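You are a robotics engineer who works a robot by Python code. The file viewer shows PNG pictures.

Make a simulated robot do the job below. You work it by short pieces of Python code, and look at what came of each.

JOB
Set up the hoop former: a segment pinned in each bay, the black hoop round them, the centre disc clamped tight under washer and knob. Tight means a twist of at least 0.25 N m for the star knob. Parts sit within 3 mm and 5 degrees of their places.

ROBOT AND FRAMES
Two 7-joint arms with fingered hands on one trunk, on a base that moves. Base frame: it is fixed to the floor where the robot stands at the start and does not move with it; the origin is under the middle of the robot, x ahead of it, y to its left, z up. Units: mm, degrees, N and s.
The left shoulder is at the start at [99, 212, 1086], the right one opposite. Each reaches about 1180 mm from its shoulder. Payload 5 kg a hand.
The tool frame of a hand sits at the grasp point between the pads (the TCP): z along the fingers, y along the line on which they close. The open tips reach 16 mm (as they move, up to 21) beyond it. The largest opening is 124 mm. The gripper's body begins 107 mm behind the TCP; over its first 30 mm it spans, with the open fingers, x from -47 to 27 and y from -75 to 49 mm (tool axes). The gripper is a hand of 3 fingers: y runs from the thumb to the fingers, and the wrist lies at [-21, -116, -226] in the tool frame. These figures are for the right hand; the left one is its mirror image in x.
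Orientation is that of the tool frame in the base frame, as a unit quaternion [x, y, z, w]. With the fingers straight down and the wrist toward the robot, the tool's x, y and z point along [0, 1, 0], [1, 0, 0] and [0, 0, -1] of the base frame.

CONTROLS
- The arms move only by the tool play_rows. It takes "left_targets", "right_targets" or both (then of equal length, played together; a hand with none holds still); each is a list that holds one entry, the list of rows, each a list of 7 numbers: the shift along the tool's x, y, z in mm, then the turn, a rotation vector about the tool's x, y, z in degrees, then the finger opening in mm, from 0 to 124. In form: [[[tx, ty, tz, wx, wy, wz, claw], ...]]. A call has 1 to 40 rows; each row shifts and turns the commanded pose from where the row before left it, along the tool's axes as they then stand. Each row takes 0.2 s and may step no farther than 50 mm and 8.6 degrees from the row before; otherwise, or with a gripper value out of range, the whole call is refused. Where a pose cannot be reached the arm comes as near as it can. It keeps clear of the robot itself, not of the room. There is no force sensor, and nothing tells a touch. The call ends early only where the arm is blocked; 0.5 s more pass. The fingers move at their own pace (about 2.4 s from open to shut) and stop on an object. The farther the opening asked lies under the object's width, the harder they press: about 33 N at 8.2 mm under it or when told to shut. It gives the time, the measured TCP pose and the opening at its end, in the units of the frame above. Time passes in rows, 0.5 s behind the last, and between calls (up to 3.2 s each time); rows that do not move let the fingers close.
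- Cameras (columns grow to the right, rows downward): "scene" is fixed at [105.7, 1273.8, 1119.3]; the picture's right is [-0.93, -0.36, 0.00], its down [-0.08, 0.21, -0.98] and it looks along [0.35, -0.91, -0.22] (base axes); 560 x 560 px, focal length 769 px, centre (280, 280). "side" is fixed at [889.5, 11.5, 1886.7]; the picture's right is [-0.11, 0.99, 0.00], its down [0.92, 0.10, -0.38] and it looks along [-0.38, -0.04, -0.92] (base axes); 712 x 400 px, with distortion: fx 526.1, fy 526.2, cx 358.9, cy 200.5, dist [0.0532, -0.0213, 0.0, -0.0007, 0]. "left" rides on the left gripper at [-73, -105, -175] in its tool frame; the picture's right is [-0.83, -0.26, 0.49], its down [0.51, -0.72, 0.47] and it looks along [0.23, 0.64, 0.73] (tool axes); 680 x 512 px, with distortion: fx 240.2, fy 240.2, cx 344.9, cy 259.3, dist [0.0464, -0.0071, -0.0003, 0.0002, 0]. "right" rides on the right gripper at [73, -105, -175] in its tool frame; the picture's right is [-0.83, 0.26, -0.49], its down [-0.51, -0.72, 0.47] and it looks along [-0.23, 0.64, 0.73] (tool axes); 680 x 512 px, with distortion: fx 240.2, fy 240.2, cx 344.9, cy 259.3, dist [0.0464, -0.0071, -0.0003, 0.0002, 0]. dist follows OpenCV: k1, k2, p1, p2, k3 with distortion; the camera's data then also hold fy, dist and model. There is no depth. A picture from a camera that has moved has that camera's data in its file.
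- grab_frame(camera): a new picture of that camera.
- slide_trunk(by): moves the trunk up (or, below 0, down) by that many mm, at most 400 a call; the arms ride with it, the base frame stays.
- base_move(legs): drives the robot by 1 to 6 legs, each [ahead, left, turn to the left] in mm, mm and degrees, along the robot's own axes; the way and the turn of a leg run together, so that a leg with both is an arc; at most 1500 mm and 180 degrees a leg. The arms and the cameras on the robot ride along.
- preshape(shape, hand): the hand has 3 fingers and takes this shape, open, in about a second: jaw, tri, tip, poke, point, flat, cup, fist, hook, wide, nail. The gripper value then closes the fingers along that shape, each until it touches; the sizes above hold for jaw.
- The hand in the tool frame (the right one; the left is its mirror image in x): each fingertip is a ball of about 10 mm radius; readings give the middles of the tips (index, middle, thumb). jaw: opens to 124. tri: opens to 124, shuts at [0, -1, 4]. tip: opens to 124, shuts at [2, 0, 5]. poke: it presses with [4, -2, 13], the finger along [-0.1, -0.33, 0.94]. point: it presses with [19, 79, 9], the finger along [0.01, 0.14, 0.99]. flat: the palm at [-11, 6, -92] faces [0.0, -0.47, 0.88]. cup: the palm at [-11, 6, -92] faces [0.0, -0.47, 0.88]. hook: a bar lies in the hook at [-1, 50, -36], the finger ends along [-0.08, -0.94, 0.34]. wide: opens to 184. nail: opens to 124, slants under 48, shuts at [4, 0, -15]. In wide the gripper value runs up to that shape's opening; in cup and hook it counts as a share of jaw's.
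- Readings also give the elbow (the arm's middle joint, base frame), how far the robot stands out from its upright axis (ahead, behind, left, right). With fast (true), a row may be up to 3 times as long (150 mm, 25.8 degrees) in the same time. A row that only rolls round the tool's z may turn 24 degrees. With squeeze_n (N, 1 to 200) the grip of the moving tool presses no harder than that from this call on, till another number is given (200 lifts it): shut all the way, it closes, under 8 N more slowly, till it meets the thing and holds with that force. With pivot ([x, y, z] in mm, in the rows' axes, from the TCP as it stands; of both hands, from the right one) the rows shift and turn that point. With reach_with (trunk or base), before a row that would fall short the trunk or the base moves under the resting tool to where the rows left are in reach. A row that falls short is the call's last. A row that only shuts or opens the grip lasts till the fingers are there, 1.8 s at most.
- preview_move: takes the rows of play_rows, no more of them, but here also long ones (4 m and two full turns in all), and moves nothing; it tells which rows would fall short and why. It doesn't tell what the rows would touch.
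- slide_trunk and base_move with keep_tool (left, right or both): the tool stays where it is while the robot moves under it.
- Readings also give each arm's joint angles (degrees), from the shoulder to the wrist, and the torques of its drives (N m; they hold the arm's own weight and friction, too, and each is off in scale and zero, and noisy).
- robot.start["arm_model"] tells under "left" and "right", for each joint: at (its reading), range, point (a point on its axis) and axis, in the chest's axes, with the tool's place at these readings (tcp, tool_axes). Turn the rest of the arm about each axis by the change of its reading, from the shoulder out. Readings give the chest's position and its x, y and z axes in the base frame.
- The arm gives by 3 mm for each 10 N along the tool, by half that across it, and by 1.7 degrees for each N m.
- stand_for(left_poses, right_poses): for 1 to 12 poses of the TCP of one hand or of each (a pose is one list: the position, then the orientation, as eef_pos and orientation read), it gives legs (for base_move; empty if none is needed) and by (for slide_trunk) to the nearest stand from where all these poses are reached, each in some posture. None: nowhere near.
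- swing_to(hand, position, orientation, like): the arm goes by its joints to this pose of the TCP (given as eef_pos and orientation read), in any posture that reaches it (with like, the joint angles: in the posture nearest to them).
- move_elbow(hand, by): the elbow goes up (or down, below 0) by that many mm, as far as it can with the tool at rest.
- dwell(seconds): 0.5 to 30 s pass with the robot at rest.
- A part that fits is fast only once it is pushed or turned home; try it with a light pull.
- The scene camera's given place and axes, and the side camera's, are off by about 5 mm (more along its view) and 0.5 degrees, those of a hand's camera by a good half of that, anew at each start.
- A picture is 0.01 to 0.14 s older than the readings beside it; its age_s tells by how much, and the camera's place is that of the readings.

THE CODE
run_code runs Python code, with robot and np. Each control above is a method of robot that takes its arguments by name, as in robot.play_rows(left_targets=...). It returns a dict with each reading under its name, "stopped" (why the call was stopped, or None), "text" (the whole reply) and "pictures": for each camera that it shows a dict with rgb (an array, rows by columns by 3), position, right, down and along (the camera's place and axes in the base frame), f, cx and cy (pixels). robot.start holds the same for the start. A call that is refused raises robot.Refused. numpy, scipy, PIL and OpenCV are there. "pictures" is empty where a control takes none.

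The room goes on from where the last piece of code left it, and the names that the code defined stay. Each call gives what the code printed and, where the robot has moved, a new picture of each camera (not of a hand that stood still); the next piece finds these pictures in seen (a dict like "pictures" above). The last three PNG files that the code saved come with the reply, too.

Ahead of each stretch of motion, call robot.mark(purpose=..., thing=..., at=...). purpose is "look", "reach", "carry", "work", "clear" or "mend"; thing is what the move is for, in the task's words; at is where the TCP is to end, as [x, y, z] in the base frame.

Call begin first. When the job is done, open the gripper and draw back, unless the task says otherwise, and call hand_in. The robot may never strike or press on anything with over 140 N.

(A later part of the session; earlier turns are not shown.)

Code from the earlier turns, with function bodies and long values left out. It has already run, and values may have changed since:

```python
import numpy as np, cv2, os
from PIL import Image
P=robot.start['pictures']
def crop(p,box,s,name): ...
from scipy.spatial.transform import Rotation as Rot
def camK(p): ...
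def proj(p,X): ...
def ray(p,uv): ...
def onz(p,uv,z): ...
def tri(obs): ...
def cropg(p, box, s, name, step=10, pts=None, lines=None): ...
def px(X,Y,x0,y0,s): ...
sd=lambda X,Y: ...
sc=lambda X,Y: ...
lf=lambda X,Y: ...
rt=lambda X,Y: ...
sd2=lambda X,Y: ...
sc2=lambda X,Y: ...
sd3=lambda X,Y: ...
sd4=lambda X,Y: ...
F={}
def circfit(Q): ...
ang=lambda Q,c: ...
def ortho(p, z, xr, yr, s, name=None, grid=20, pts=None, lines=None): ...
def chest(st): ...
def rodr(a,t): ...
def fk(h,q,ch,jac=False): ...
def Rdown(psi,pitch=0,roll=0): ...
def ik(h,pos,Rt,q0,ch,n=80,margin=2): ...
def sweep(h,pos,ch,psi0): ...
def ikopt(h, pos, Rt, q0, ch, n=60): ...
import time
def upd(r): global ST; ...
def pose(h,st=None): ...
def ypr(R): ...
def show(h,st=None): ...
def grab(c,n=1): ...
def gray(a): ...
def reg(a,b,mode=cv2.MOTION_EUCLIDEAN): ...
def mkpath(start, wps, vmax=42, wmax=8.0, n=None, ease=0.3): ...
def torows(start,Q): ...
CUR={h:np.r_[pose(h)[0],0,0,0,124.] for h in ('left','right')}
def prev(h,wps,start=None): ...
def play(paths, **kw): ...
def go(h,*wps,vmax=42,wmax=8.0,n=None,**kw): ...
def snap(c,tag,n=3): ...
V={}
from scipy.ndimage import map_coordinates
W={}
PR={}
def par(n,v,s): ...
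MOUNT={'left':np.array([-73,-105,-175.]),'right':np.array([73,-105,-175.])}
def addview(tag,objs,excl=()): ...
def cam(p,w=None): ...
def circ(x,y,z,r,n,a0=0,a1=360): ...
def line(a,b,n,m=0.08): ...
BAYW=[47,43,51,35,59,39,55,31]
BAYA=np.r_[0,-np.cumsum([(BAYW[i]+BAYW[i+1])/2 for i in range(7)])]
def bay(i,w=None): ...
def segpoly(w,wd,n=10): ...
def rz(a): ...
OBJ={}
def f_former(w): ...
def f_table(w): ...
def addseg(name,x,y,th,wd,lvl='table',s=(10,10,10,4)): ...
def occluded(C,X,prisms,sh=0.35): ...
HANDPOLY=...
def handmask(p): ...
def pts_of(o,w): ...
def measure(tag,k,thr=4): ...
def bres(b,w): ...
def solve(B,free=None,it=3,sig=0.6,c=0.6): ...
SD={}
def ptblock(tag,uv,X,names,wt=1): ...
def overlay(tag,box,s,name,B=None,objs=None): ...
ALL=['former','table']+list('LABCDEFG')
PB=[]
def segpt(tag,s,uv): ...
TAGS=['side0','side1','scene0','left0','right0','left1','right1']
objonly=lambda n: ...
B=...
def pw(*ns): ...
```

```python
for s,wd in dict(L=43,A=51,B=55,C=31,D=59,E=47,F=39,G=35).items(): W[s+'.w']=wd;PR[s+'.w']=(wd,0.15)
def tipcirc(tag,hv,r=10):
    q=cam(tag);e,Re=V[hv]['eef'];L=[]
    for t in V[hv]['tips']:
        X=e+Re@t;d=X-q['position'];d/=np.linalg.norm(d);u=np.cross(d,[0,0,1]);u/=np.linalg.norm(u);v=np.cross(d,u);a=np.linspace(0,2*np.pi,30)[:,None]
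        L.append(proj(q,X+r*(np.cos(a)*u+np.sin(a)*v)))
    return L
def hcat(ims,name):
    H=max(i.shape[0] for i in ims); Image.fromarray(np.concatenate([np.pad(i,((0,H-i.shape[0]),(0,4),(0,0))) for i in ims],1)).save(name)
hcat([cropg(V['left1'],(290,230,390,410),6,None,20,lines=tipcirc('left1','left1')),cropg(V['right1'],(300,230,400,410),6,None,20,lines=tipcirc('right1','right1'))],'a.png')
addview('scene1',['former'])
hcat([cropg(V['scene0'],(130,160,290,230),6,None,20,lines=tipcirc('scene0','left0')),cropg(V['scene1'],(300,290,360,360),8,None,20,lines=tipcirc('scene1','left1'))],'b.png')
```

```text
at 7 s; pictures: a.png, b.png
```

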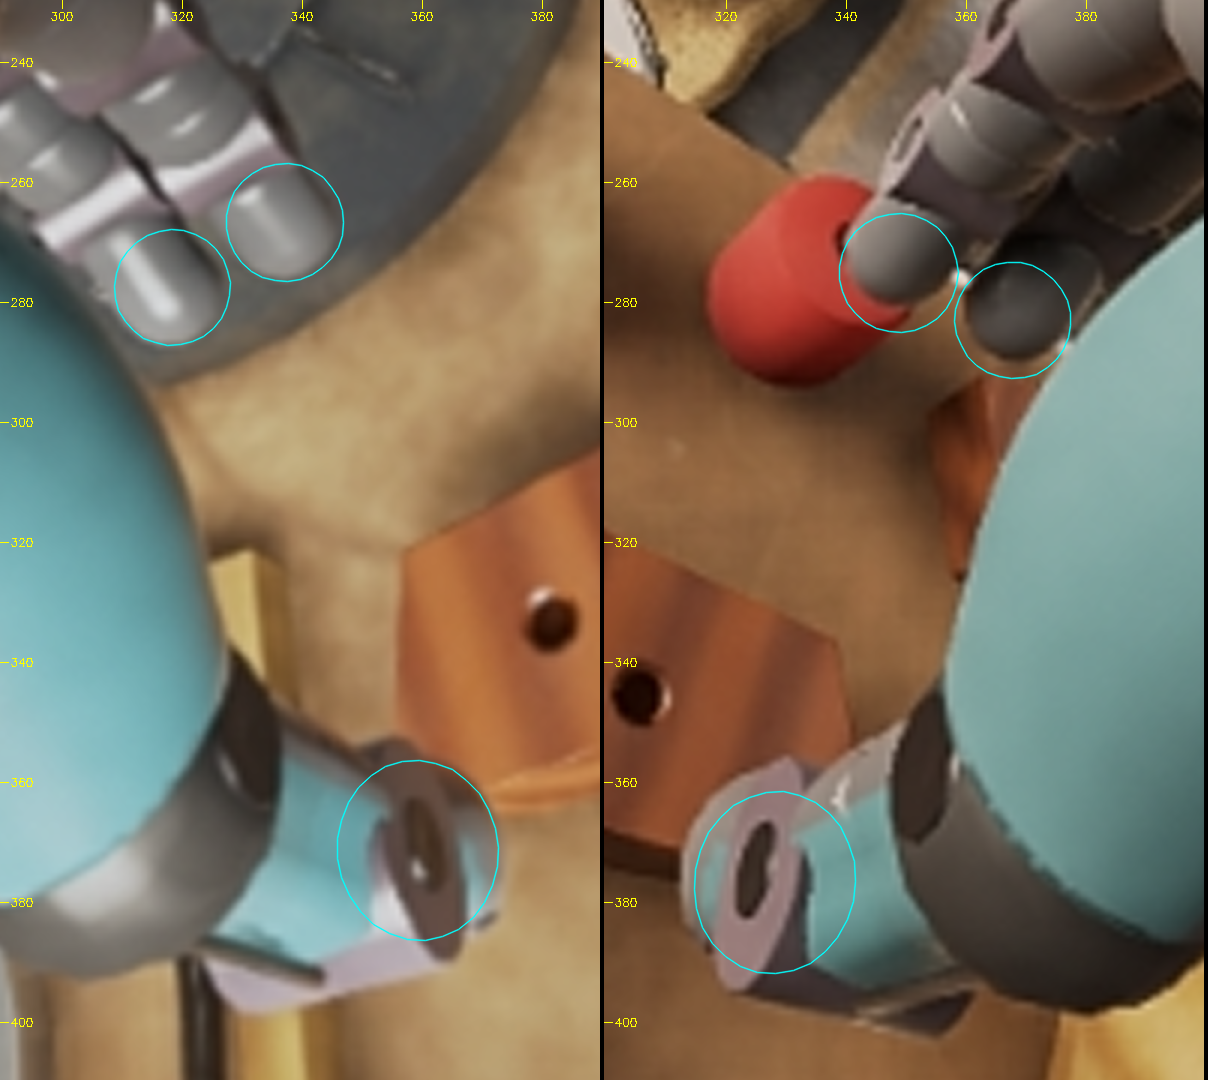

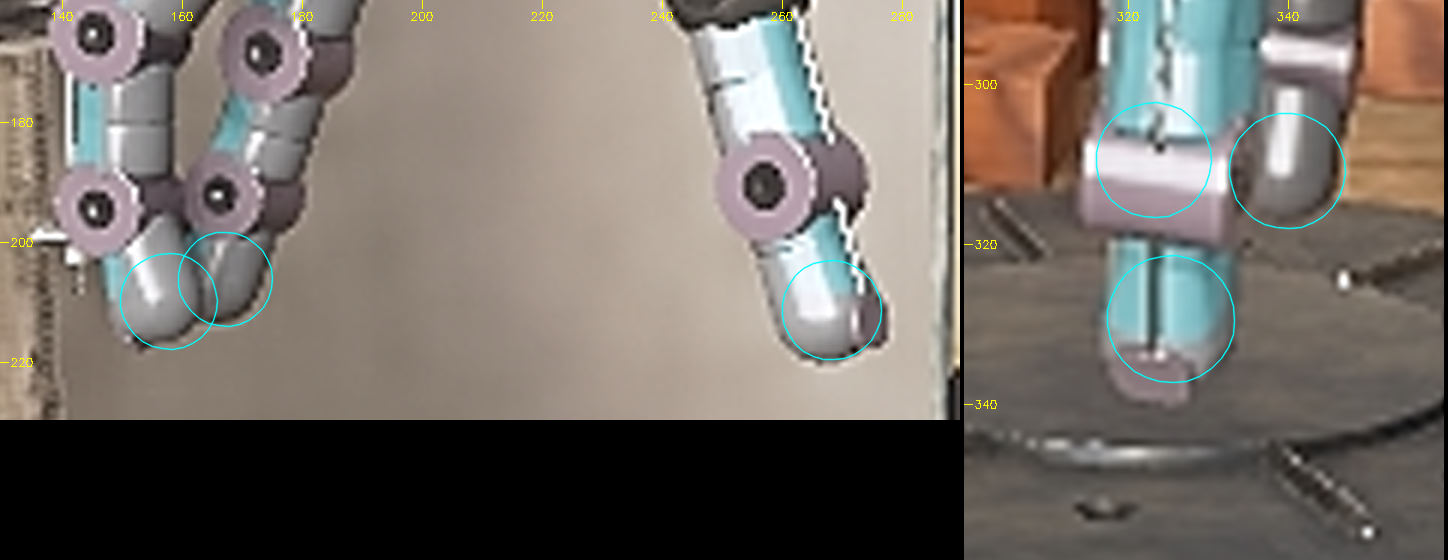

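```python
# tool-frame pseudo views, to tie each hand camera to its fingertips
for h in ('left','right'):
    Rs=[camK(V[t])[2]@V[t]['eef'][1] for t in V if V[t]['cam']==h and 'eef' in V[t]]
    V[h+'T']=dict(cam=h,f=240.2,fy=240.2,cx=344.9,cy=259.3,dist=V[h+'0']['dist'],R0=Rot.from_matrix(np.array(Rs)).mean().as_matrix(),C0=MOUNT[h],names=[f'{h}.{i}' for i in range(6)])
for h,x0,uvs in (('left',290,[(286,227),(171,294)]),('right',300,[(290,253),(414,309)])):
    for t,uv in zip(V[h+'1']['tips'],uvs): PB.append(ptblock(h+'T',px(*uv,x0,230,6),lambda w,t=t:t,[],wt=.3))
e,Re=V['left0']['eef']
for t,uv in zip(V['left0']['tips'],[(218,277),(163,303),(826,311)]):
    pass
BALL={t:measure(t,1.5) for t in TAGS}
def allB(): return [b for t in BALL for b in BALL[t]]+PB
solve(allB(),None,it=3)
pw('left.','right.');pw('fx','fy','fa','zt','ph','rh','sh');pw('L.','D.')
def seggrasp(s,flip):
    th=W[s+'.t'];u=np.array([np.cos(np.radians(th)),np.sin(np.radians(th))])
    return np.r_[np.array([W[s+'.x'],W[s+'.y']])-1.4*u,W['zt']+23.5,th+flip,0,0]
g=seggrasp('L',-180); print(g)
OFF={'left':np.array([0.3,0.6,0.]),'right':np.zeros(3)}
def truepose(tag):
    # TCP pose implied by the fitted camera pose
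    q=cam(tag);m=cam(V[tag]['cam']+'T');Rc=camK(q)[2];Rm=camK(m)[2];R=Rc.T@Rm
    return q['position']-R@m['position'],R
for t in ('left0','left1','right0','right1'): p,R=truepose(t);print(t,p-V[t]['cmd'][:3],ypr(R)-V[t]['cmd'][3:6])
p,R=truepose('left1'); d=p-CUR['left'][:3]
robot.mark(purpose="reach",thing="segment",at=g[:3].round().tolist())
g[:3]-=d
Q=mkpath(CUR['left'],[np.r_[g[:2],g[2]+35,g[3:],74],np.r_[g,74]],vmax=30)
Q=np.r_[Q,[np.r_[g,40]]]
play({'left':Q},squeeze_n=20)
snap('left','left2');
```

```text
left.0=1.87(0.67)  left.1=-1.92(0.76)  left.2=0.96(1.13)  left.3=0.10(0.07)  left.4=-0.04(0.07)  left.5=-0.07(0.08)  right.0=0.20(0.97)  right.1=-4.69(0.91)  right.2=2.24(1.46)  right.3=-0.24(0.10)  right.4=0.01(0.11)  right.5=-0.35(0.08)
fx=470.15(0.77)  fy=100.04(0.71)  fa=-164.86(0.11)  zt=730.51(1.42)  ph=15.90(0.15)  rh=97.04(0.20)  sh=28.11(0.14)
L.x=382.68(0.64)  L.y=340.60(0.63)  L.t=100.32(0.28)  L.w=42.93(0.11)  D.x=600.80(1.21)  D.y=-225.01(1.09)  D.t=186.40(0.33)  D.w=58.95(0.14)
[382.93 339.23 754.01 -79.68   0.     0.  ]
left0 [0.76 1.03 0.03] [0.   0.15 0.01]
left1 [0.04 1.81 0.64] [ 0.04 -0.13  0.33]
right0 [-0.54  0.47  0.15] [0.02 0.09 0.07]
right1 [-0.94  0.79  1.59] [-0.16 -0.26 -0.23]
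left pos [383.3 338.4 754. ] ypr [-79.45, -0.14, 0.22] w 47.9 q [ -6.  51.  -4. 113.  80. -67. -69.] elb [ -37.  579. 1050.] tips [[-9.4, 32.1, 4.1], [16.2, 33.5, 3.5], [-0.9, -34.0, 3.4]]
   cmd [382.9  337.42 753.37 -79.68   0.     0.    40.  ] meas-cmd [0.4  0.98 0.63]
at 10 s; pictures: scene, left, side
```

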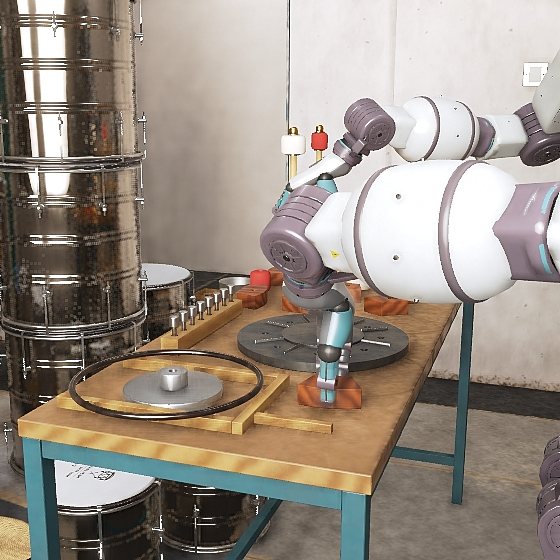

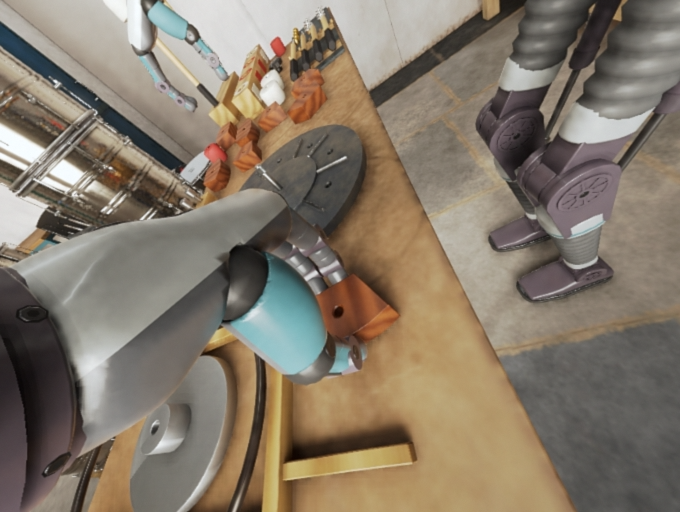

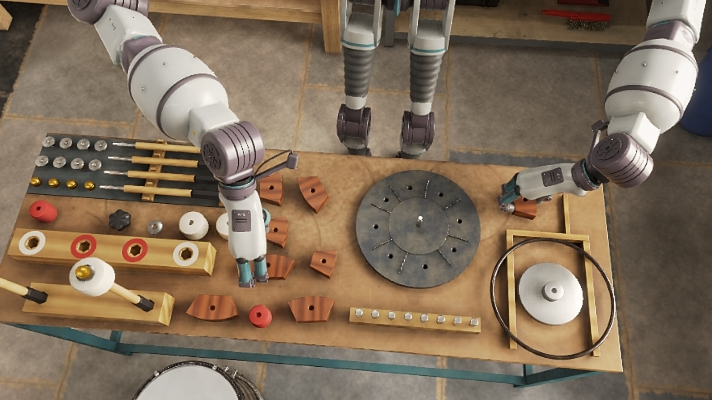

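```python
def segcurves(w,wd):
    Q,ao=segpoly(w,wd);L=[]
    for z in (w['sh'],0):
        P3=np.c_[Q,np.full(len(Q),z)]
        L+=[circ(-w['rh'],0,z,w['Ro'],24,-np.degrees(ao)*.95,np.degrees(ao)*.95),line(P3[-3],P3[-2],14),line(P3[-2],P3[-1],14),line(P3[-1],P3[0],14)]
    L.append(circ(0,0,w['sh'],w['sc'],16)); return L
def objT(name,w=None):
    w=w or W;o=OBJ[name];x=np.array([w[f'{name}.{i}'] for i in range(6)])
    return o['p0']+x[:3],Rot.from_rotvec(x[3:],degrees=True).as_matrix()@o['R0']
def addseg6(name,p0,R0,wd,s=(2,2,.5,1,1,2)):
    # pose of the middle of the top face's hole
    for i in range(6): par(f'{name}.{i}',0,s[i])
    def f(w):
        p,R=objT(name,w); return [((a-[0,0,w['sh']])@R.T+p,b@R.T) for a,b in segcurves(w,wd)]
    def occ(w):
        p,R=objT(name,w);Q,ao=segpoly(w,wd);Q3=np.c_[Q,np.zeros(len(Q))]@R.T+p
        return [(Q3[:,:2],Q3[:,2].max()-w['sh'],Q3[:,2].min())]
    OBJ[name]=dict(f=f,occ=occ,p0=np.array(p0,float),R0=R0,wd=wd,names=[f'{name}.{i}' for i in range(6)]+['sh','Ro','ri','g','rh','sc'],wt=[1,1,1,1,.5,.5,.5,.5,.8])
def fitview(tags,objs=(),ks=(3,2,1.5,1.5),camfree=True):
    if isinstance(tags,str):tags=[tags]
    fr=lambda n:(camfree and any(n.startswith(t+'.') for t in tags)) or any(n.startswith(o+'.') for o in objs)
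    for k in ks:
        B=[b for t in tags for b in measure(t,k)]; solve(B,fr,it=2,c=max(.6,k/3))
    for t in tags:
        BALL[t]=[b for b in B if b['tag']==t]
        print(t,[(b['o'],len(b['idx']),round(float(np.median(np.abs(bres(b,W)))),2)) for b in BALL[t]])
    return B
def rpy(R): 
    th=np.degrees(np.arctan2(R[1,0],R[0,0])); return np.r_[th,Rot.from_matrix(rz(th).T@R).as_rotvec(degrees=True)[:2]]
STATIC=['former','table']+list('ABCDEFG')
addseg6('Lg',[W['L.x'],W['L.y'],W['zt']+W['sh']],rz(W['L.t']),43,s=(2,2,.3,.5,.5,2))
addview('left2',STATIC+['Lg']); snap('scene','scene2'); addview('scene2',['Lg'],[(314,300,352,412)])
B=fitview(['left2','scene2'],['Lg'])
pw('Lg.');pw('left2.');p,R=truepose('left2');print(p,ypr(R))
po,Ro_=objT('Lg');print('in tool',R.T@(po-p),rpy(Ro_))
hcat([overlay('left2',(290,250,410,380),6,None,B),overlay('left2',(200,60,390,240),4,None,B)],'a.png');overlay('scene2',(290,360,370,420),8,'b.png',B);
```

```text
left2 [('former', 100, 0.25), ('table', 55, 0.13), ('A', 86, 0.18), ('B', 68, 0.23), ('C', 84, 0.22), ('D', 73, 0.19), ('E', 77, 0.22), ('F', 56, 0.26), ('G', 72, 0.28), ('Lg', 58, 0.23)]
scene2 [('Lg', 42, 0.25)]
Lg.0=0.46(0.18)  Lg.1=-0.40(0.36)  Lg.2=0.04(0.21)  Lg.3=0.36(0.35)  Lg.4=0.49(0.29)  Lg.5=0.75(0.43)
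left2.v0=0.24(0.20)  left2.v1=-0.43(0.25)  left2.v2=-0.03(0.32)  left2.v3=-0.06(0.02)  left2.v4=0.04(0.03)  left2.v5=-0.00(0.02)
[382.95 338.46 754.39] [-79.49  -0.16   0.27]
in tool [ 0.53 -1.66 -4.28] [101.08   0.42  -0.45]
at 10 s; pictures: a.png, b.png
```

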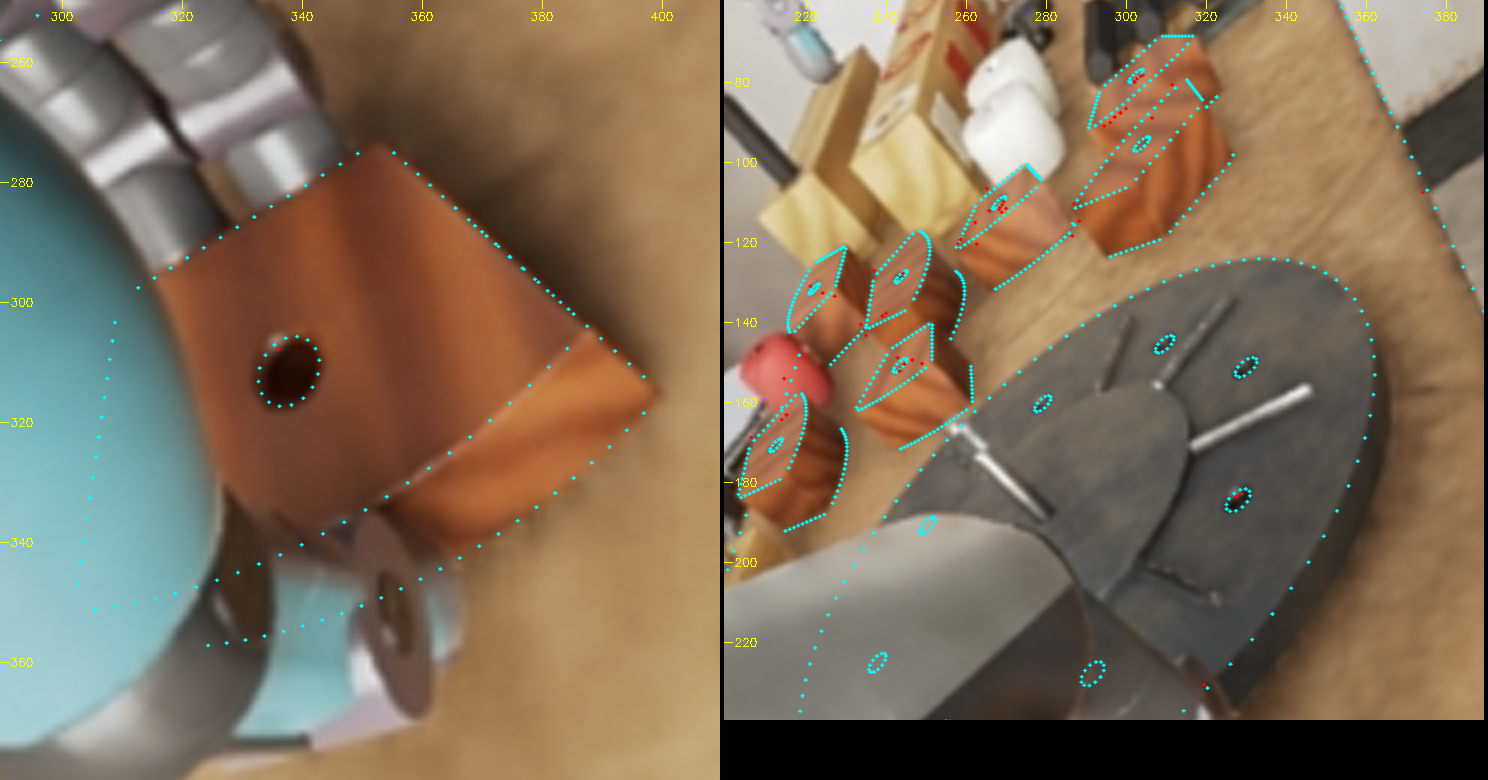

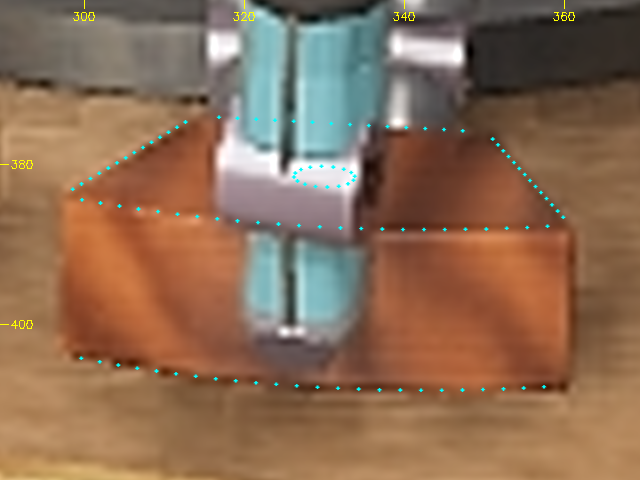

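```python
HELD={}
def sethold(h,tag,obj):
    p,R=truepose(tag);po,Ro_=objT(obj);HELD[h]=dict(p=R.T@(po-p),R=R.T@Ro_,wd=OBJ[obj].get('wd')); print('in tool',HELD[h]['p'],'obj',po,rpy(Ro_))
def near(a,ref): return (a-ref+180)%360-180+ref
def toolfor(h,po,Ro_,psiref):
    R=Ro_@HELD[h]['R'].T;p=po-R@HELD[h]['p'];e=ypr(R);e[0]=near(e[0],psiref);return np.r_[p,e]
def baypose(i): b=bay(i);return np.r_[b[:2],W['zt']+W['ph']+W['sh']],rz(b[2])
def cmdoff(tag):
    p,R=truepose(tag);c=V[tag]['cmd'];e=ypr(R);e[0]=near(e[0],c[3]);return np.r_[p,e]-c[:6]
def heldview(h,tag,name,extra=(),fixedcams=()):
    snap(h,tag);p=addview(tag,STATIC+list(extra))
    e,Re=truepose(tag);H=HELD[h];addseg6(name,e+Re@H['p'],Re@H['R'],H['wd']);p['occs']=[name]
    fitview(tag,ks=(3,2,1.5))
    e,Re=truepose(tag);addseg6(name,e+Re@H['p'],Re@H['R'],H['wd'],s=(.7,.7,.5,.7,.7,.7));p['occs']=[];p['objs'].append(name)
    B=fitview(tag,[name],ks=(2,1.5,1.5));pw(name+'.');pw(tag+'.');print('true-cmd',cmdoff(tag));sethold(h,tag,name);return B
sethold('left','left2','Lg')
t=toolfor('left',*baypose(1),-30);t[4:6]=0;print(t)
robot.mark(purpose="carry",thing="segment",at=t[:3].round().tolist())
c=CUR['left'];t[:3]-=cmdoff('left2')[:3]
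go('left',np.r_[c[:2],c[2]+25,c[3:]],np.r_[c[:2]*.75+t[:2]*.25,t[2]+35,c[3]*.75+t[3]*.25,0,0,40],np.r_[c[:2]*.1+t[:2]*.9,t[2]+30,c[3]*.1+t[3]*.9,0,0,40],np.r_[t[:2],t[2]+12,t[3:],40],vmax=32)
B=heldview('left','left3','Lh');print('bay',bay(1))
overlay('left3',(180,40,460,400),3.4,'a.png',B);
```

```text
in tool [ 0.53 -1.66 -4.28] obj [383.14 340.2  758.66] [101.08   0.42  -0.45]
[387.23 147.08 770.25 -30.43   0.     0.  ]
left pos [387.5 146.  781.2] ypr [-30.41, 0.07, -0.36] w 46.8 q [ -8.  22. -11. 132.  22. -69.  -7.] elb [-107.  386.  924.] tips [[-8.1, 32.4, 4.7], [16.4, 31.5, 3.6], [-0.7, -34.7, 3.5]]
   cmd [387.17 146.03 781.23 -30.43   0.     0.    40.  ] meas-cmd [ 0.33 -0.03 -0.03]
left3 [('former', 98, 0.23), ('table', 44, 0.88), ('A', 84, 0.26), ('B', 73, 0.36), ('C', 85, 0.28), ('D', 78, 0.26), ('E', 84, 0.36), ('F', 67, 0.56), ('G', 87, 0.31)]
left3 [('former', 98, 0.25), ('table', 44, 0.85), ('A', 85, 0.27), ('B', 73, 0.35), ('C', 84, 0.28), ('D', 78, 0.25), ('E', 87, 0.34), ('F', 67, 0.61), ('G', 86, 0.31), ('Lh', 56, 0.18)]
Lh.0=-0.76(0.30)  Lh.1=0.40(0.20)  Lh.2=-0.36(0.45)  Lh.3=-0.03(0.43)  Lh.4=-0.35(0.49)  Lh.5=-0.08(0.39)
left3.v0=-0.04(0.22)  left3.v1=0.26(0.17)  left3.v2=-1.23(0.15)  left3.v3=-0.01(0.02)  left3.v4=0.04(0.03)  left3.v5=0.02(0.02)
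true-cmd [-0.23  1.02  1.46  0.06  0.1  -0.21]
in tool [ 0.48 -2.52 -3.84] obj [385.02 148.75 786.54] [150.12   0.75  -0.39]
bay [ 386.    148.36 -209.86]
at 13 s; pictures: scene, left, side, a.png
```

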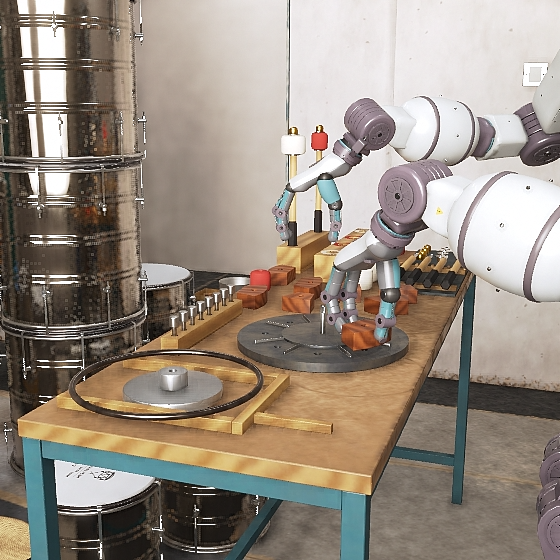

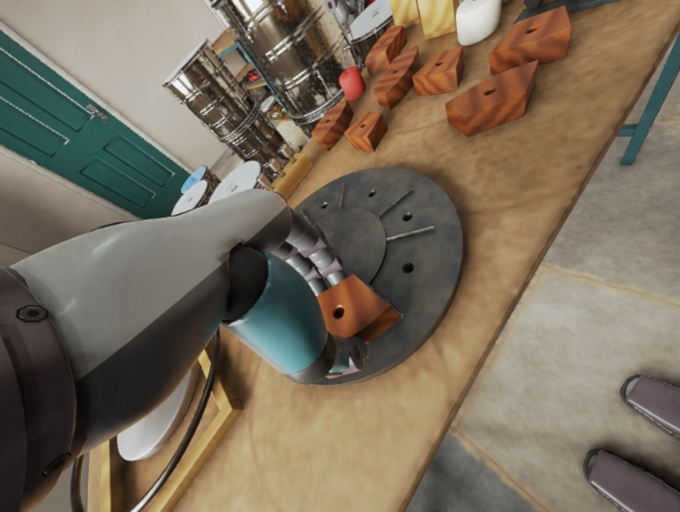

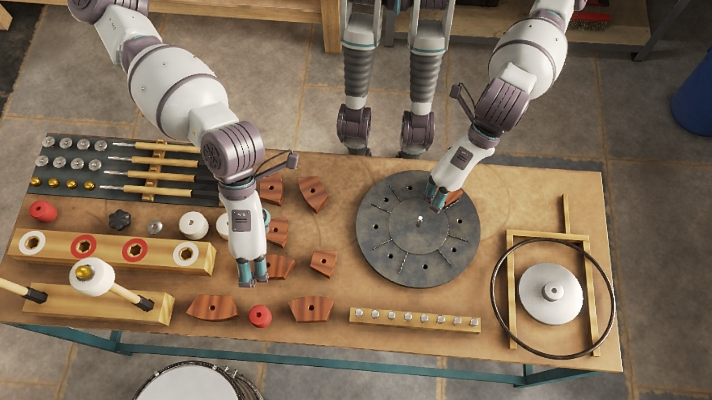

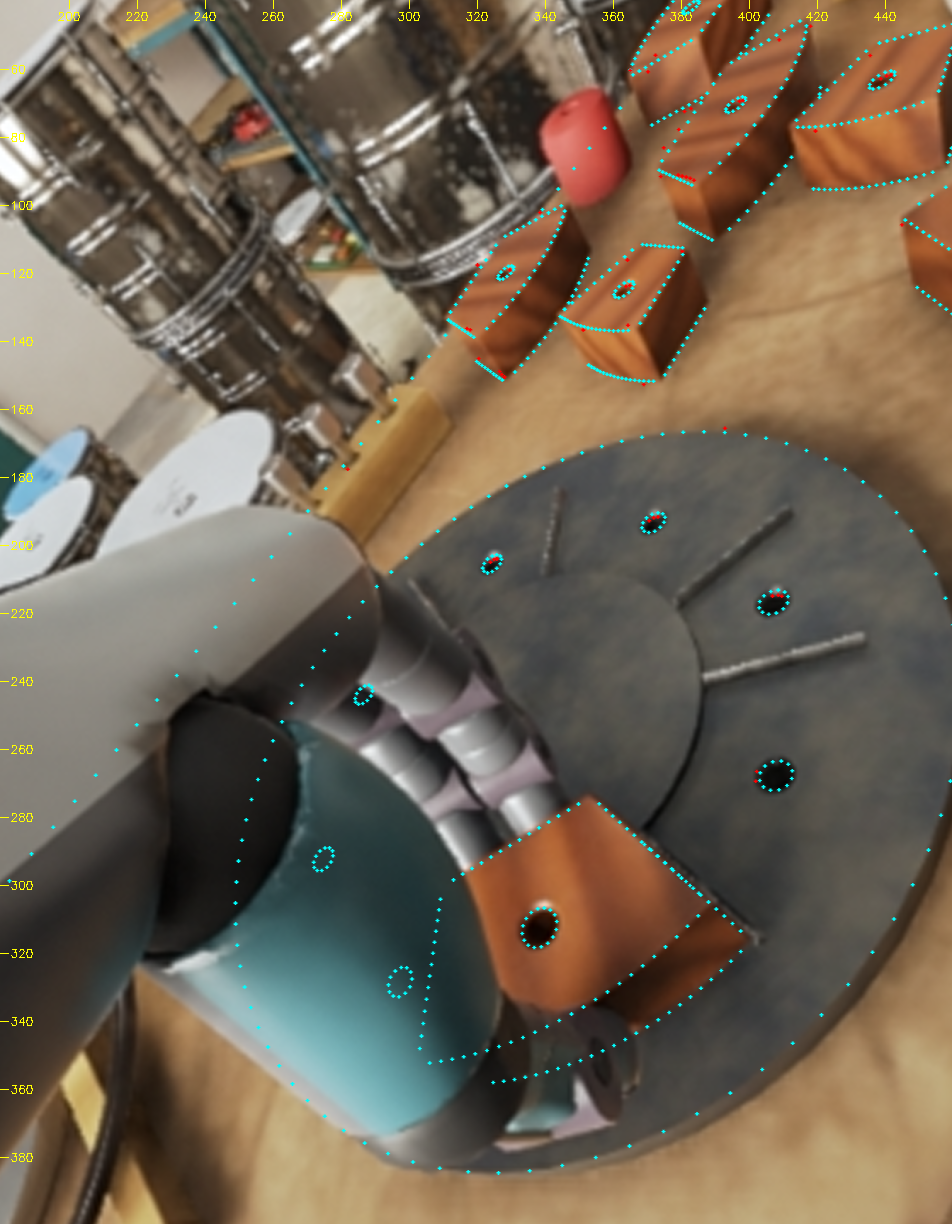

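```python
snap('scene','scene3');addview('scene3',['Lh'],[(375,280,400,345),(325,250,356,325)])
def globalfit(tags=None,k=1.5,it=2):
    for t in (tags or list(BALL)): BALL[t]=measure(t,k)
    solve(allB(),None,it=it)
BALL['scene3']=measure('scene3',2)
t0=time.time();globalfit();globalfit();print(time.time()-t0)
for t in BALL: print(t,[(b['o'],round(float(np.median(np.abs(bres(b,W)))),2)) for b in BALL[t]])
pw('left.','right.');pw('fx','fy','fa','zt','ph','rh','sh','Rp','rc','Ro','ri','g','sc','tx0','tx1','ty1','ta')
sethold('left','left3','Lh');print(baypose(1)[0],bay(1)[2]%360,cmdoff('left3'))
overlay('scene3',(300,290,420,380),8,'a.png',BALL['scene3'],['former','Lh']);
```

```text
5.480379819869995
side0 [('former', 0.14), ('table', 0.21), ('L', 0.12), ('A', 0.2), ('B', 0.26), ('C', 0.31), ('D', 0.47), ('E', 0.25), ('F', 0.4)]
side1 [('former', 0.13), ('table', 0.22), ('L', 0.11), ('A', 0.2), ('B', 0.26), ('C', 0.35), ('D', 0.2), ('E', 0.26), ('F', 0.22), ('G', 0.31)]
scene0 [('former', 0.2), ('table', 0.26), ('L', 0.25), ('A', 0.14), ('B', 0.21), ('C', 0.26), ('D', 0.3), ('E', 0.29), ('F', 0.32), ('G', 0.26)]
left0 [('former', 0.26), ('table', 0.15), ('L', 0.2)]
right0 [('table', 0.2), ('A', 0.19), ('B', 0.23), ('former', 1.09)]
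left1 [('former', 0.2), ('table', 0.48), ('L', 0.29), ('A', 0.08), ('B', 0.17), ('C', 0.23), ('D', 0.19), ('E', 0.41), ('F', 0.29), ('G', 0.25)]
right1 [('former', 0.17), ('table', 0.13), ('A', 0.09), ('B', 0.57), ('C', 0.21), ('D', 0.22), ('E', 0.34), ('G', 0.29)]
left2 [('former', 0.24), ('table', 0.21), ('A', 0.18), ('B', 0.23), ('C', 0.21), ('D', 0.22), ('E', 0.22), ('F', 0.24), ('G', 0.28), ('Lg', 0.22)]
scene2 [('Lg', 0.22)]
left3 [('former', 0.23), ('table', 0.36), ('A', 0.27), ('B', 0.3), ('C', 0.28), ('D', 0.26), ('E', 0.27), ('F', 0.45), ('G', 0.27), ('Lh', 0.18)]
scene3 [('Lh', 0.31)]
left.0=1.73(0.45)  left.1=-2.03(0.49)  left.2=1.04(0.60)  left.3=0.11(0.06)  left.4=0.05(0.05)  left.5=0.01(0.07)  right.0=0.55(0.89)  right.1=-5.70(0.88)  right.2=3.03(0.79)  right.3=-0.31(0.09)  right.4=0.02(0.11)  right.5=-0.28(0.08)
fx=471.28(0.51)  fy=100.03(0.46)  fa=-164.82(0.10)  zt=730.28(0.36)  ph=15.88(0.12)  Rp=142.92(0.20)  rh=97.06(0.16)  rc=5.00(0.07)  sh=28.15(0.10)  Ro=121.27(0.21)  ri=69.72(0.17)  g=2.12(0.08)  sc=5.21(0.08)  tx0=294.75(0.62)  tx1=753.44(0.73)  ty1=521.34(0.91)  ta=1.70(0.09)
in tool [ 0.64 -2.76 -4.71] obj [385.38 148.73 787.11] [150.32   0.69  -0.2 ]
[387.08 148.29 774.32] 150.17979747762203 [ 0.25  0.73  1.16  0.07  0.13 -0.21]
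at 13 s; pictures: a.png
```

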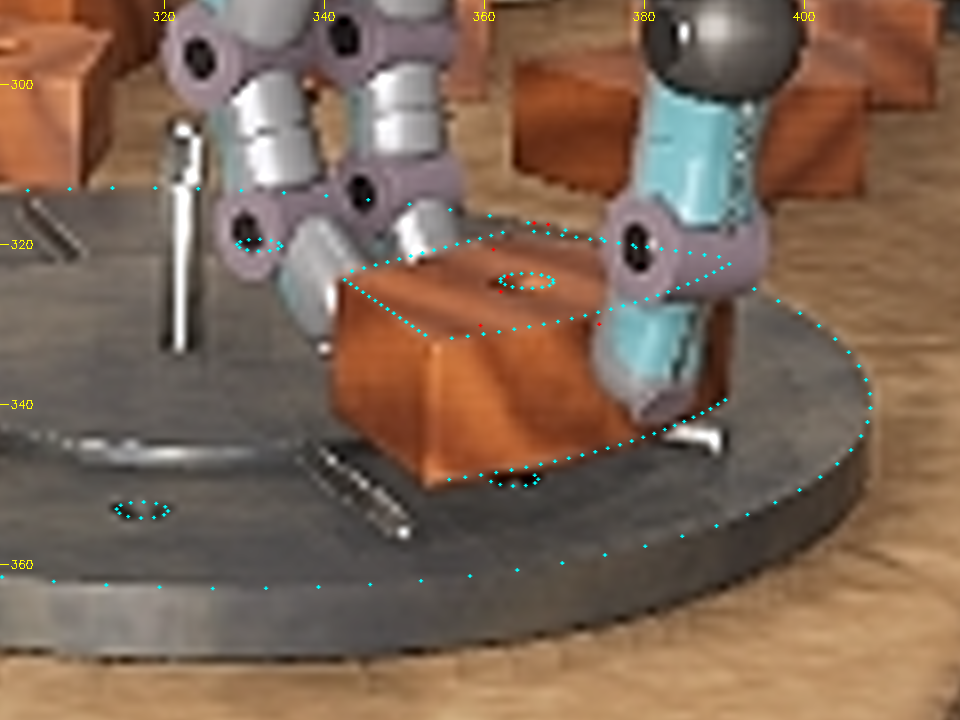

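```python
def segplace(h,tag,obj,i,extra=0.8,level=True):
    c=CUR[h].copy();pt,Rt=baypose(i);po,Ro_=objT(obj)
    if not level:
        Rt=rz(bay(i)[2]-rpy(Ro_)[0])@Ro_; pt=pt+Rt[:,2]*W['sh']-[0,0,W['sh']]
    t=toolfor(h,pt,Rt,c[3])-cmdoff(tag);print('move',t-c[:6])
    Q=np.array([np.r_[t[:2],t[2]+max(7,(c[2]-t[2])*.7),t[3:],c[6]],np.r_[t[:2],t[2]+5.5,t[3:],c[6]],np.r_[t[:2],t[2]+2,t[3:],c[6]],np.r_[t[:2],t[2]-extra,t[3:],c[6]]])
    play({h:Q})
segplace('left','left3','Lh',1,level=False)
B=heldview('left','left4','Lp');print('bay',baypose(1)[0],bay(1)[2]%360)
overlay('left4',(280,190,480,390),5,'a.png',B);
```

```text
move [  1.95  -0.2  -12.79  -0.14  -0.    -0.  ]
left pos [390.  146.6 772.6] ypr [-30.41, -0.41, 0.03] w 46.7 q [ -9.  22. -11. 131.  21. -67.  -8.] elb [-106.  386.  925.] tips [[-8.2, 30.3, 3.9], [16.4, 31.5, 3.6], [-0.7, -34.7, 3.5]]
   cmd [389.12 145.84 767.64 -30.57  -0.    -0.    40.  ] meas-cmd [0.88 0.76 4.96]
left4 [('former', 97, 0.27), ('table', 45, 0.33), ('A', 83, 0.21), ('B', 71, 0.26), ('C', 82, 0.31), ('D', 73, 0.22), ('E', 87, 0.24), ('F', 53, 0.42), ('G', 86, 0.29)]
left4 [('former', 97, 0.27), ('table', 45, 0.33), ('A', 82, 0.22), ('B', 72, 0.26), ('C', 83, 0.3), ('D', 74, 0.22), ('E', 87, 0.24), ('F', 53, 0.42), ('G', 86, 0.3), ('Lp', 57, 0.15)]
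Lp.0=-0.07(0.32)  Lp.1=0.24(0.19)  Lp.2=0.03(0.45)  Lp.3=-0.13(0.43)  Lp.4=-0.30(0.59)  Lp.5=0.04(0.38)
left4.v0=-0.34(0.21)  left4.v1=-0.44(0.17)  left4.v2=-0.34(0.16)  left4.v3=-0.01(0.02)  left4.v4=-0.03(0.03)  left4.v5=-0.05(0.02)
true-cmd [ 0.32  0.96  5.19  0.17 -0.35  0.08]
in tool [ 0.83 -2.96 -4.76] obj [387.28 149.02 777.57] [150.33   0.37   0.6 ]
bay [387.08 148.29 774.32] 150.17979747762203
at 14 s; pictures: scene, left, side, a.png
```

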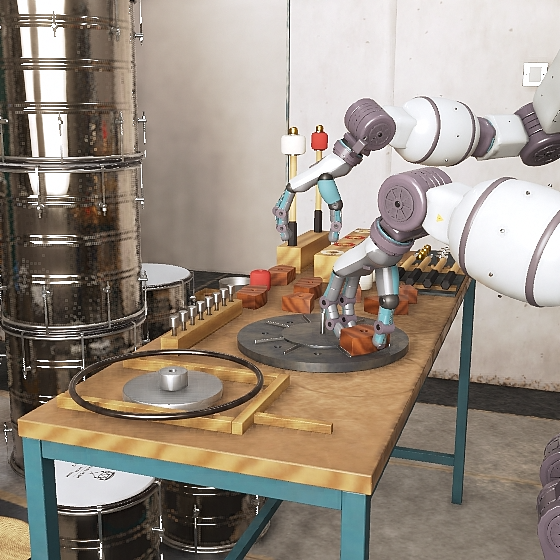

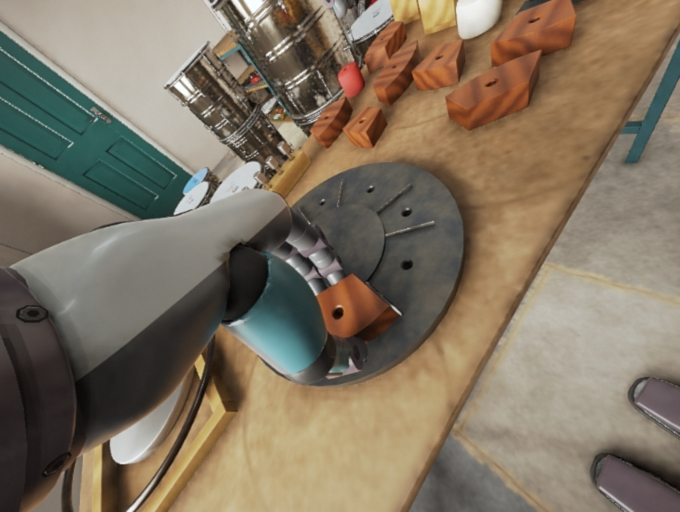

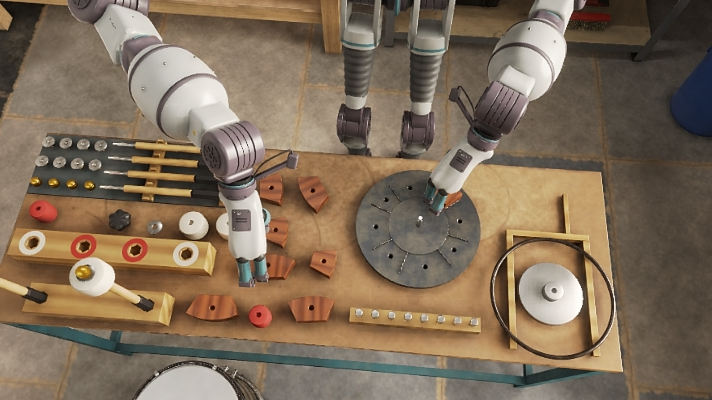

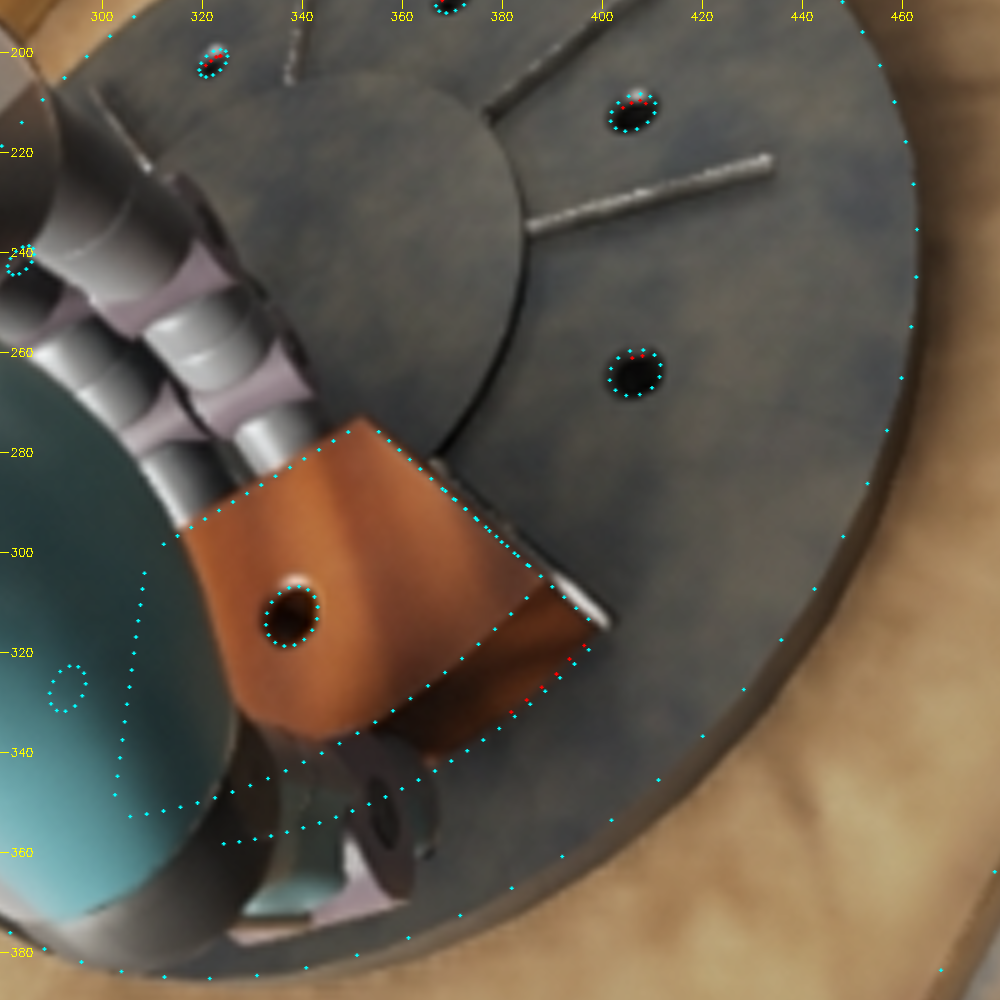

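```python
snap('scene','scene4',6);addview('scene4',['Lp'],[(375,280,400,350),(325,250,356,330)]);snap('side','side4',6);addview('side4',['former'])
a=cropg(V['scene4'],(310,310,400,370),14,'a.png',10)
zp=W['zt']+W['ph']
RIBA=[W['fa']+BAYA[i]-BAYW[i]/2 for i in range(8)]
def riblines(z,r0=69,r1=120): return [np.array([[W['fx']+r*np.cos(np.radians(a)),W['fy']+r*np.sin(np.radians(a)),z] for r in (r0,r1)]) for a in RIBA]
hub=circ(W['fx'],W['fy'],zp+3,69,100)[0]
ortho(cam('left4'),zp+3,(330,600),(-40,240),4,'b.png',20,lines=[hub]+riblines(zp+3))
ortho(cam('left0'),zp+3,(380,620),(40,250),4,'c.png',20,lines=[hub]+riblines(zp+3));
```

```text
at 14 s; pictures: a.png, b.png, c.png
```

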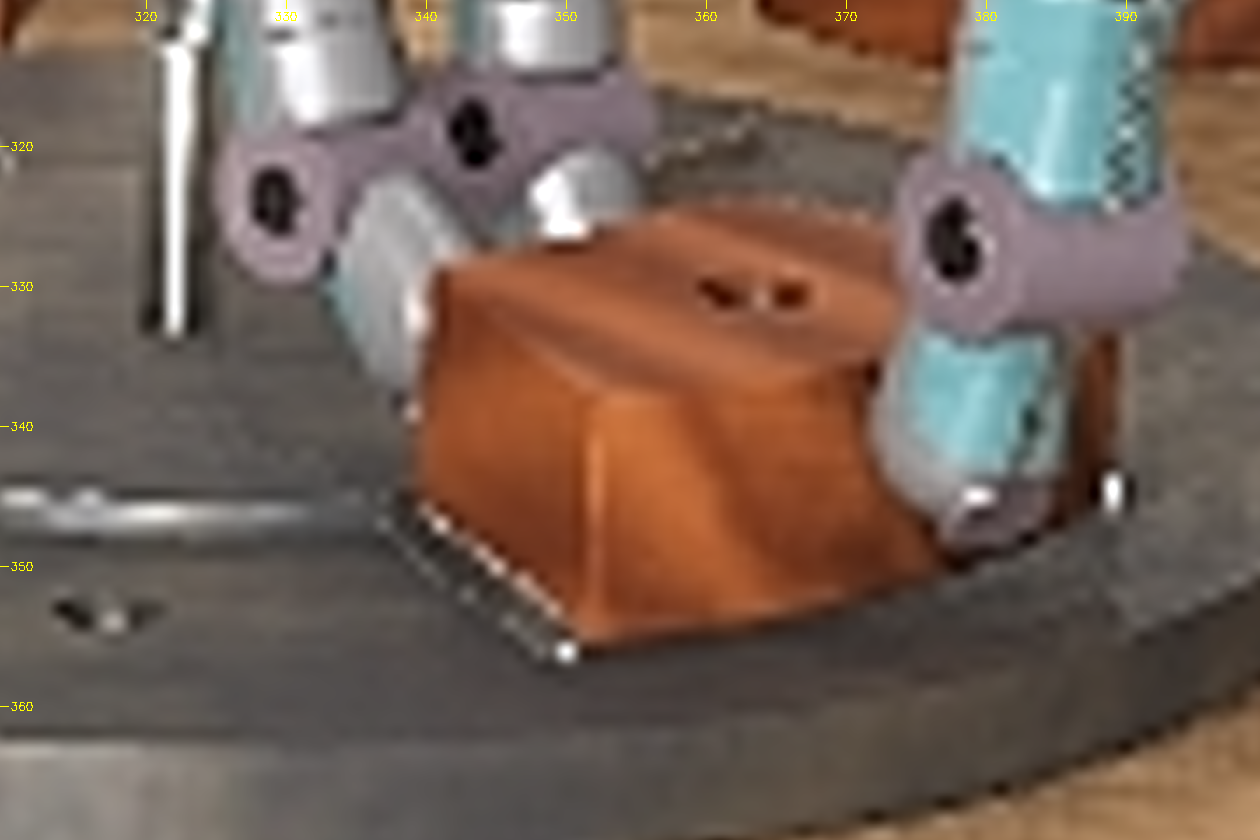

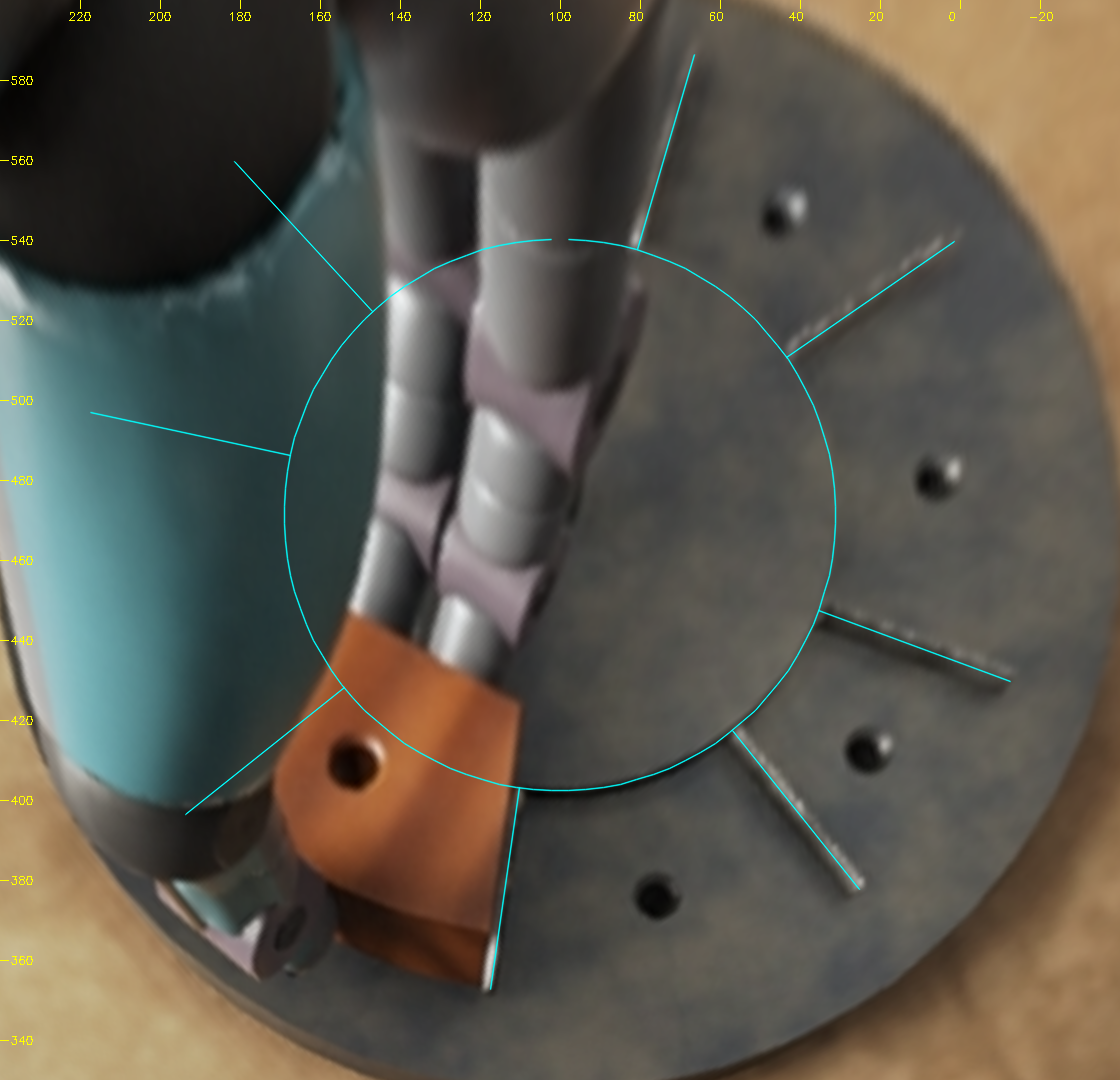

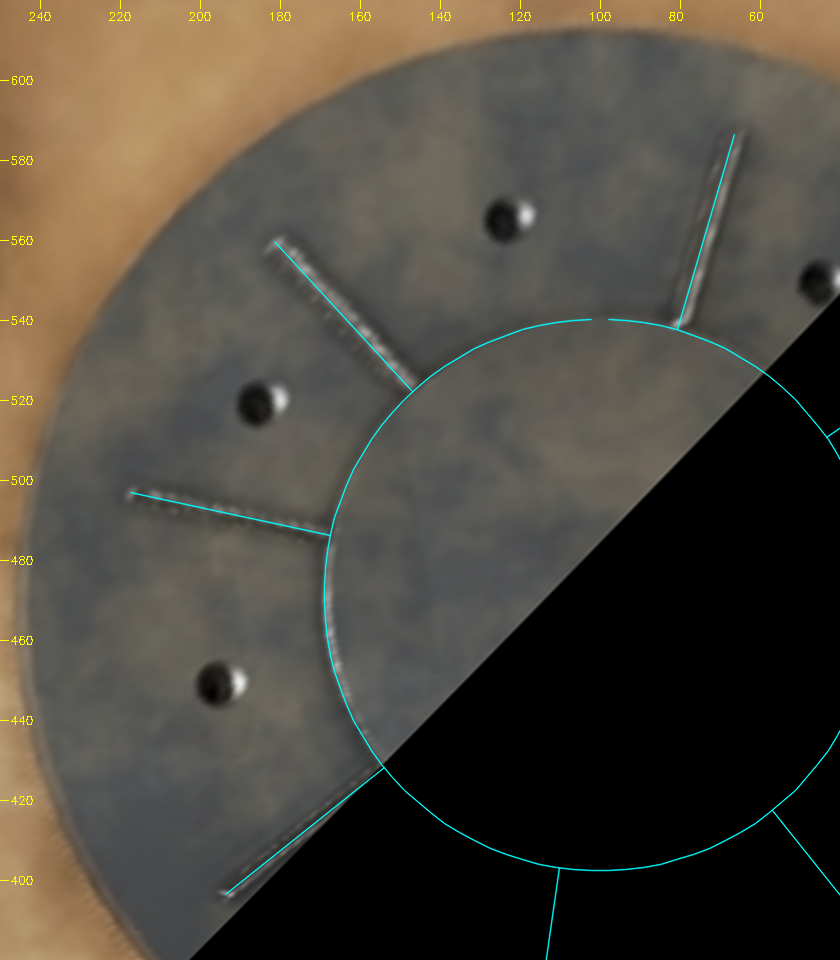

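```python
for n in ('hbx','hby','sbx','sby'): par(n,0,1.5)
def f_former(w):
    zp=w['zt']+w['ph']; L=[circ(w['fx'],w['fy'],zp,w['Rp'],140)]
    for i in range(8):
        b=bay(i,w); L.append(circ(b[0]+w['hbx'],b[1]+w['hby'],zp,w['rc'],12))
    return L
OBJ['former']['f']=f_former;OBJ['former']['names']+=['hbx','hby'];OBJ['former']['wt']=[1]+[.6]*8
def biased(name):
    f0=OBJ[name]['f']
    def f(w):
        L=f0(w);L[-1]=(L[-1][0]+[w['sbx'],w['sby'],0],L[-1][1]);return L
    OBJ[name]['f']=f;OBJ[name]['names']=OBJ[name]['names']+['sbx','sby'];OBJ[name]['wt'][-1]=.4
for o in list('LABCDEFG')+['Lg','Lh','Lp']: biased(o)
_addseg6=addseg6;_addseg=addseg
def addseg6(name,*a,**k): _addseg6(name,*a,**k);biased(name)
def addseg(name,*a,**k): _addseg(name,*a,**k);biased(name)
PB=[b for b in PB if not any(n in b['names'] for n in ('fa','sc'))]
V['scene4']['objs']=['Lp'];BALL['scene4']=measure('scene4',1.5)
globalfit();globalfit()
pw('fx','fy','fa','zt','ph','rh','sh','Rp','rc','Ro','ri','g','sc','hbx','hby','sbx','sby')
def segerr(obj,i):
    po,Ro_=objT(obj);pt,Rt=baypose(i);bot=po-Ro_[:,2]*W['sh'];e=Rt.T@(bot-pt+[0,0,W['sh']]);r=rpy(Ro_)
    print(obj,'bottom error radial,tangential,z',e,'yaw',round(near(r[0]-bay(i)[2],0),2),'tilt',r[1:]);return e
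segerr('Lp',1);segerr('Lh',1);sethold('left','left4','Lp')
```

```text
fx=470.83(0.42)  fy=99.95(0.38)  fa=-164.94(0.10)  zt=730.33(0.31)  ph=15.96(0.11)  Rp=142.88(0.18)  rh=97.05(0.16)  rc=4.81(0.08)  sh=28.21(0.09)  Ro=121.61(0.23)  ri=70.00(0.21)  g=2.22(0.09)  sc=5.14(0.08)  hbx=-0.07(0.13)  hby=0.81(0.14)  sbx=-0.30(0.12)  sby=0.71(0.15)
Lp bottom error radial,tangential,z [-0.84 -0.47  3.09] yaw 0.13 tilt [0.49 0.97]
Lh bottom error radial,tangential,z [ 1.17  0.72 12.55] yaw 0.08 tilt [ 0.57 -0.13]
in tool [ 0.75 -2.79 -4.91] obj [387.4  148.82 777.58] [150.19   0.49   0.97]
at 14 s; pictures: none, as the robot has not moved
```

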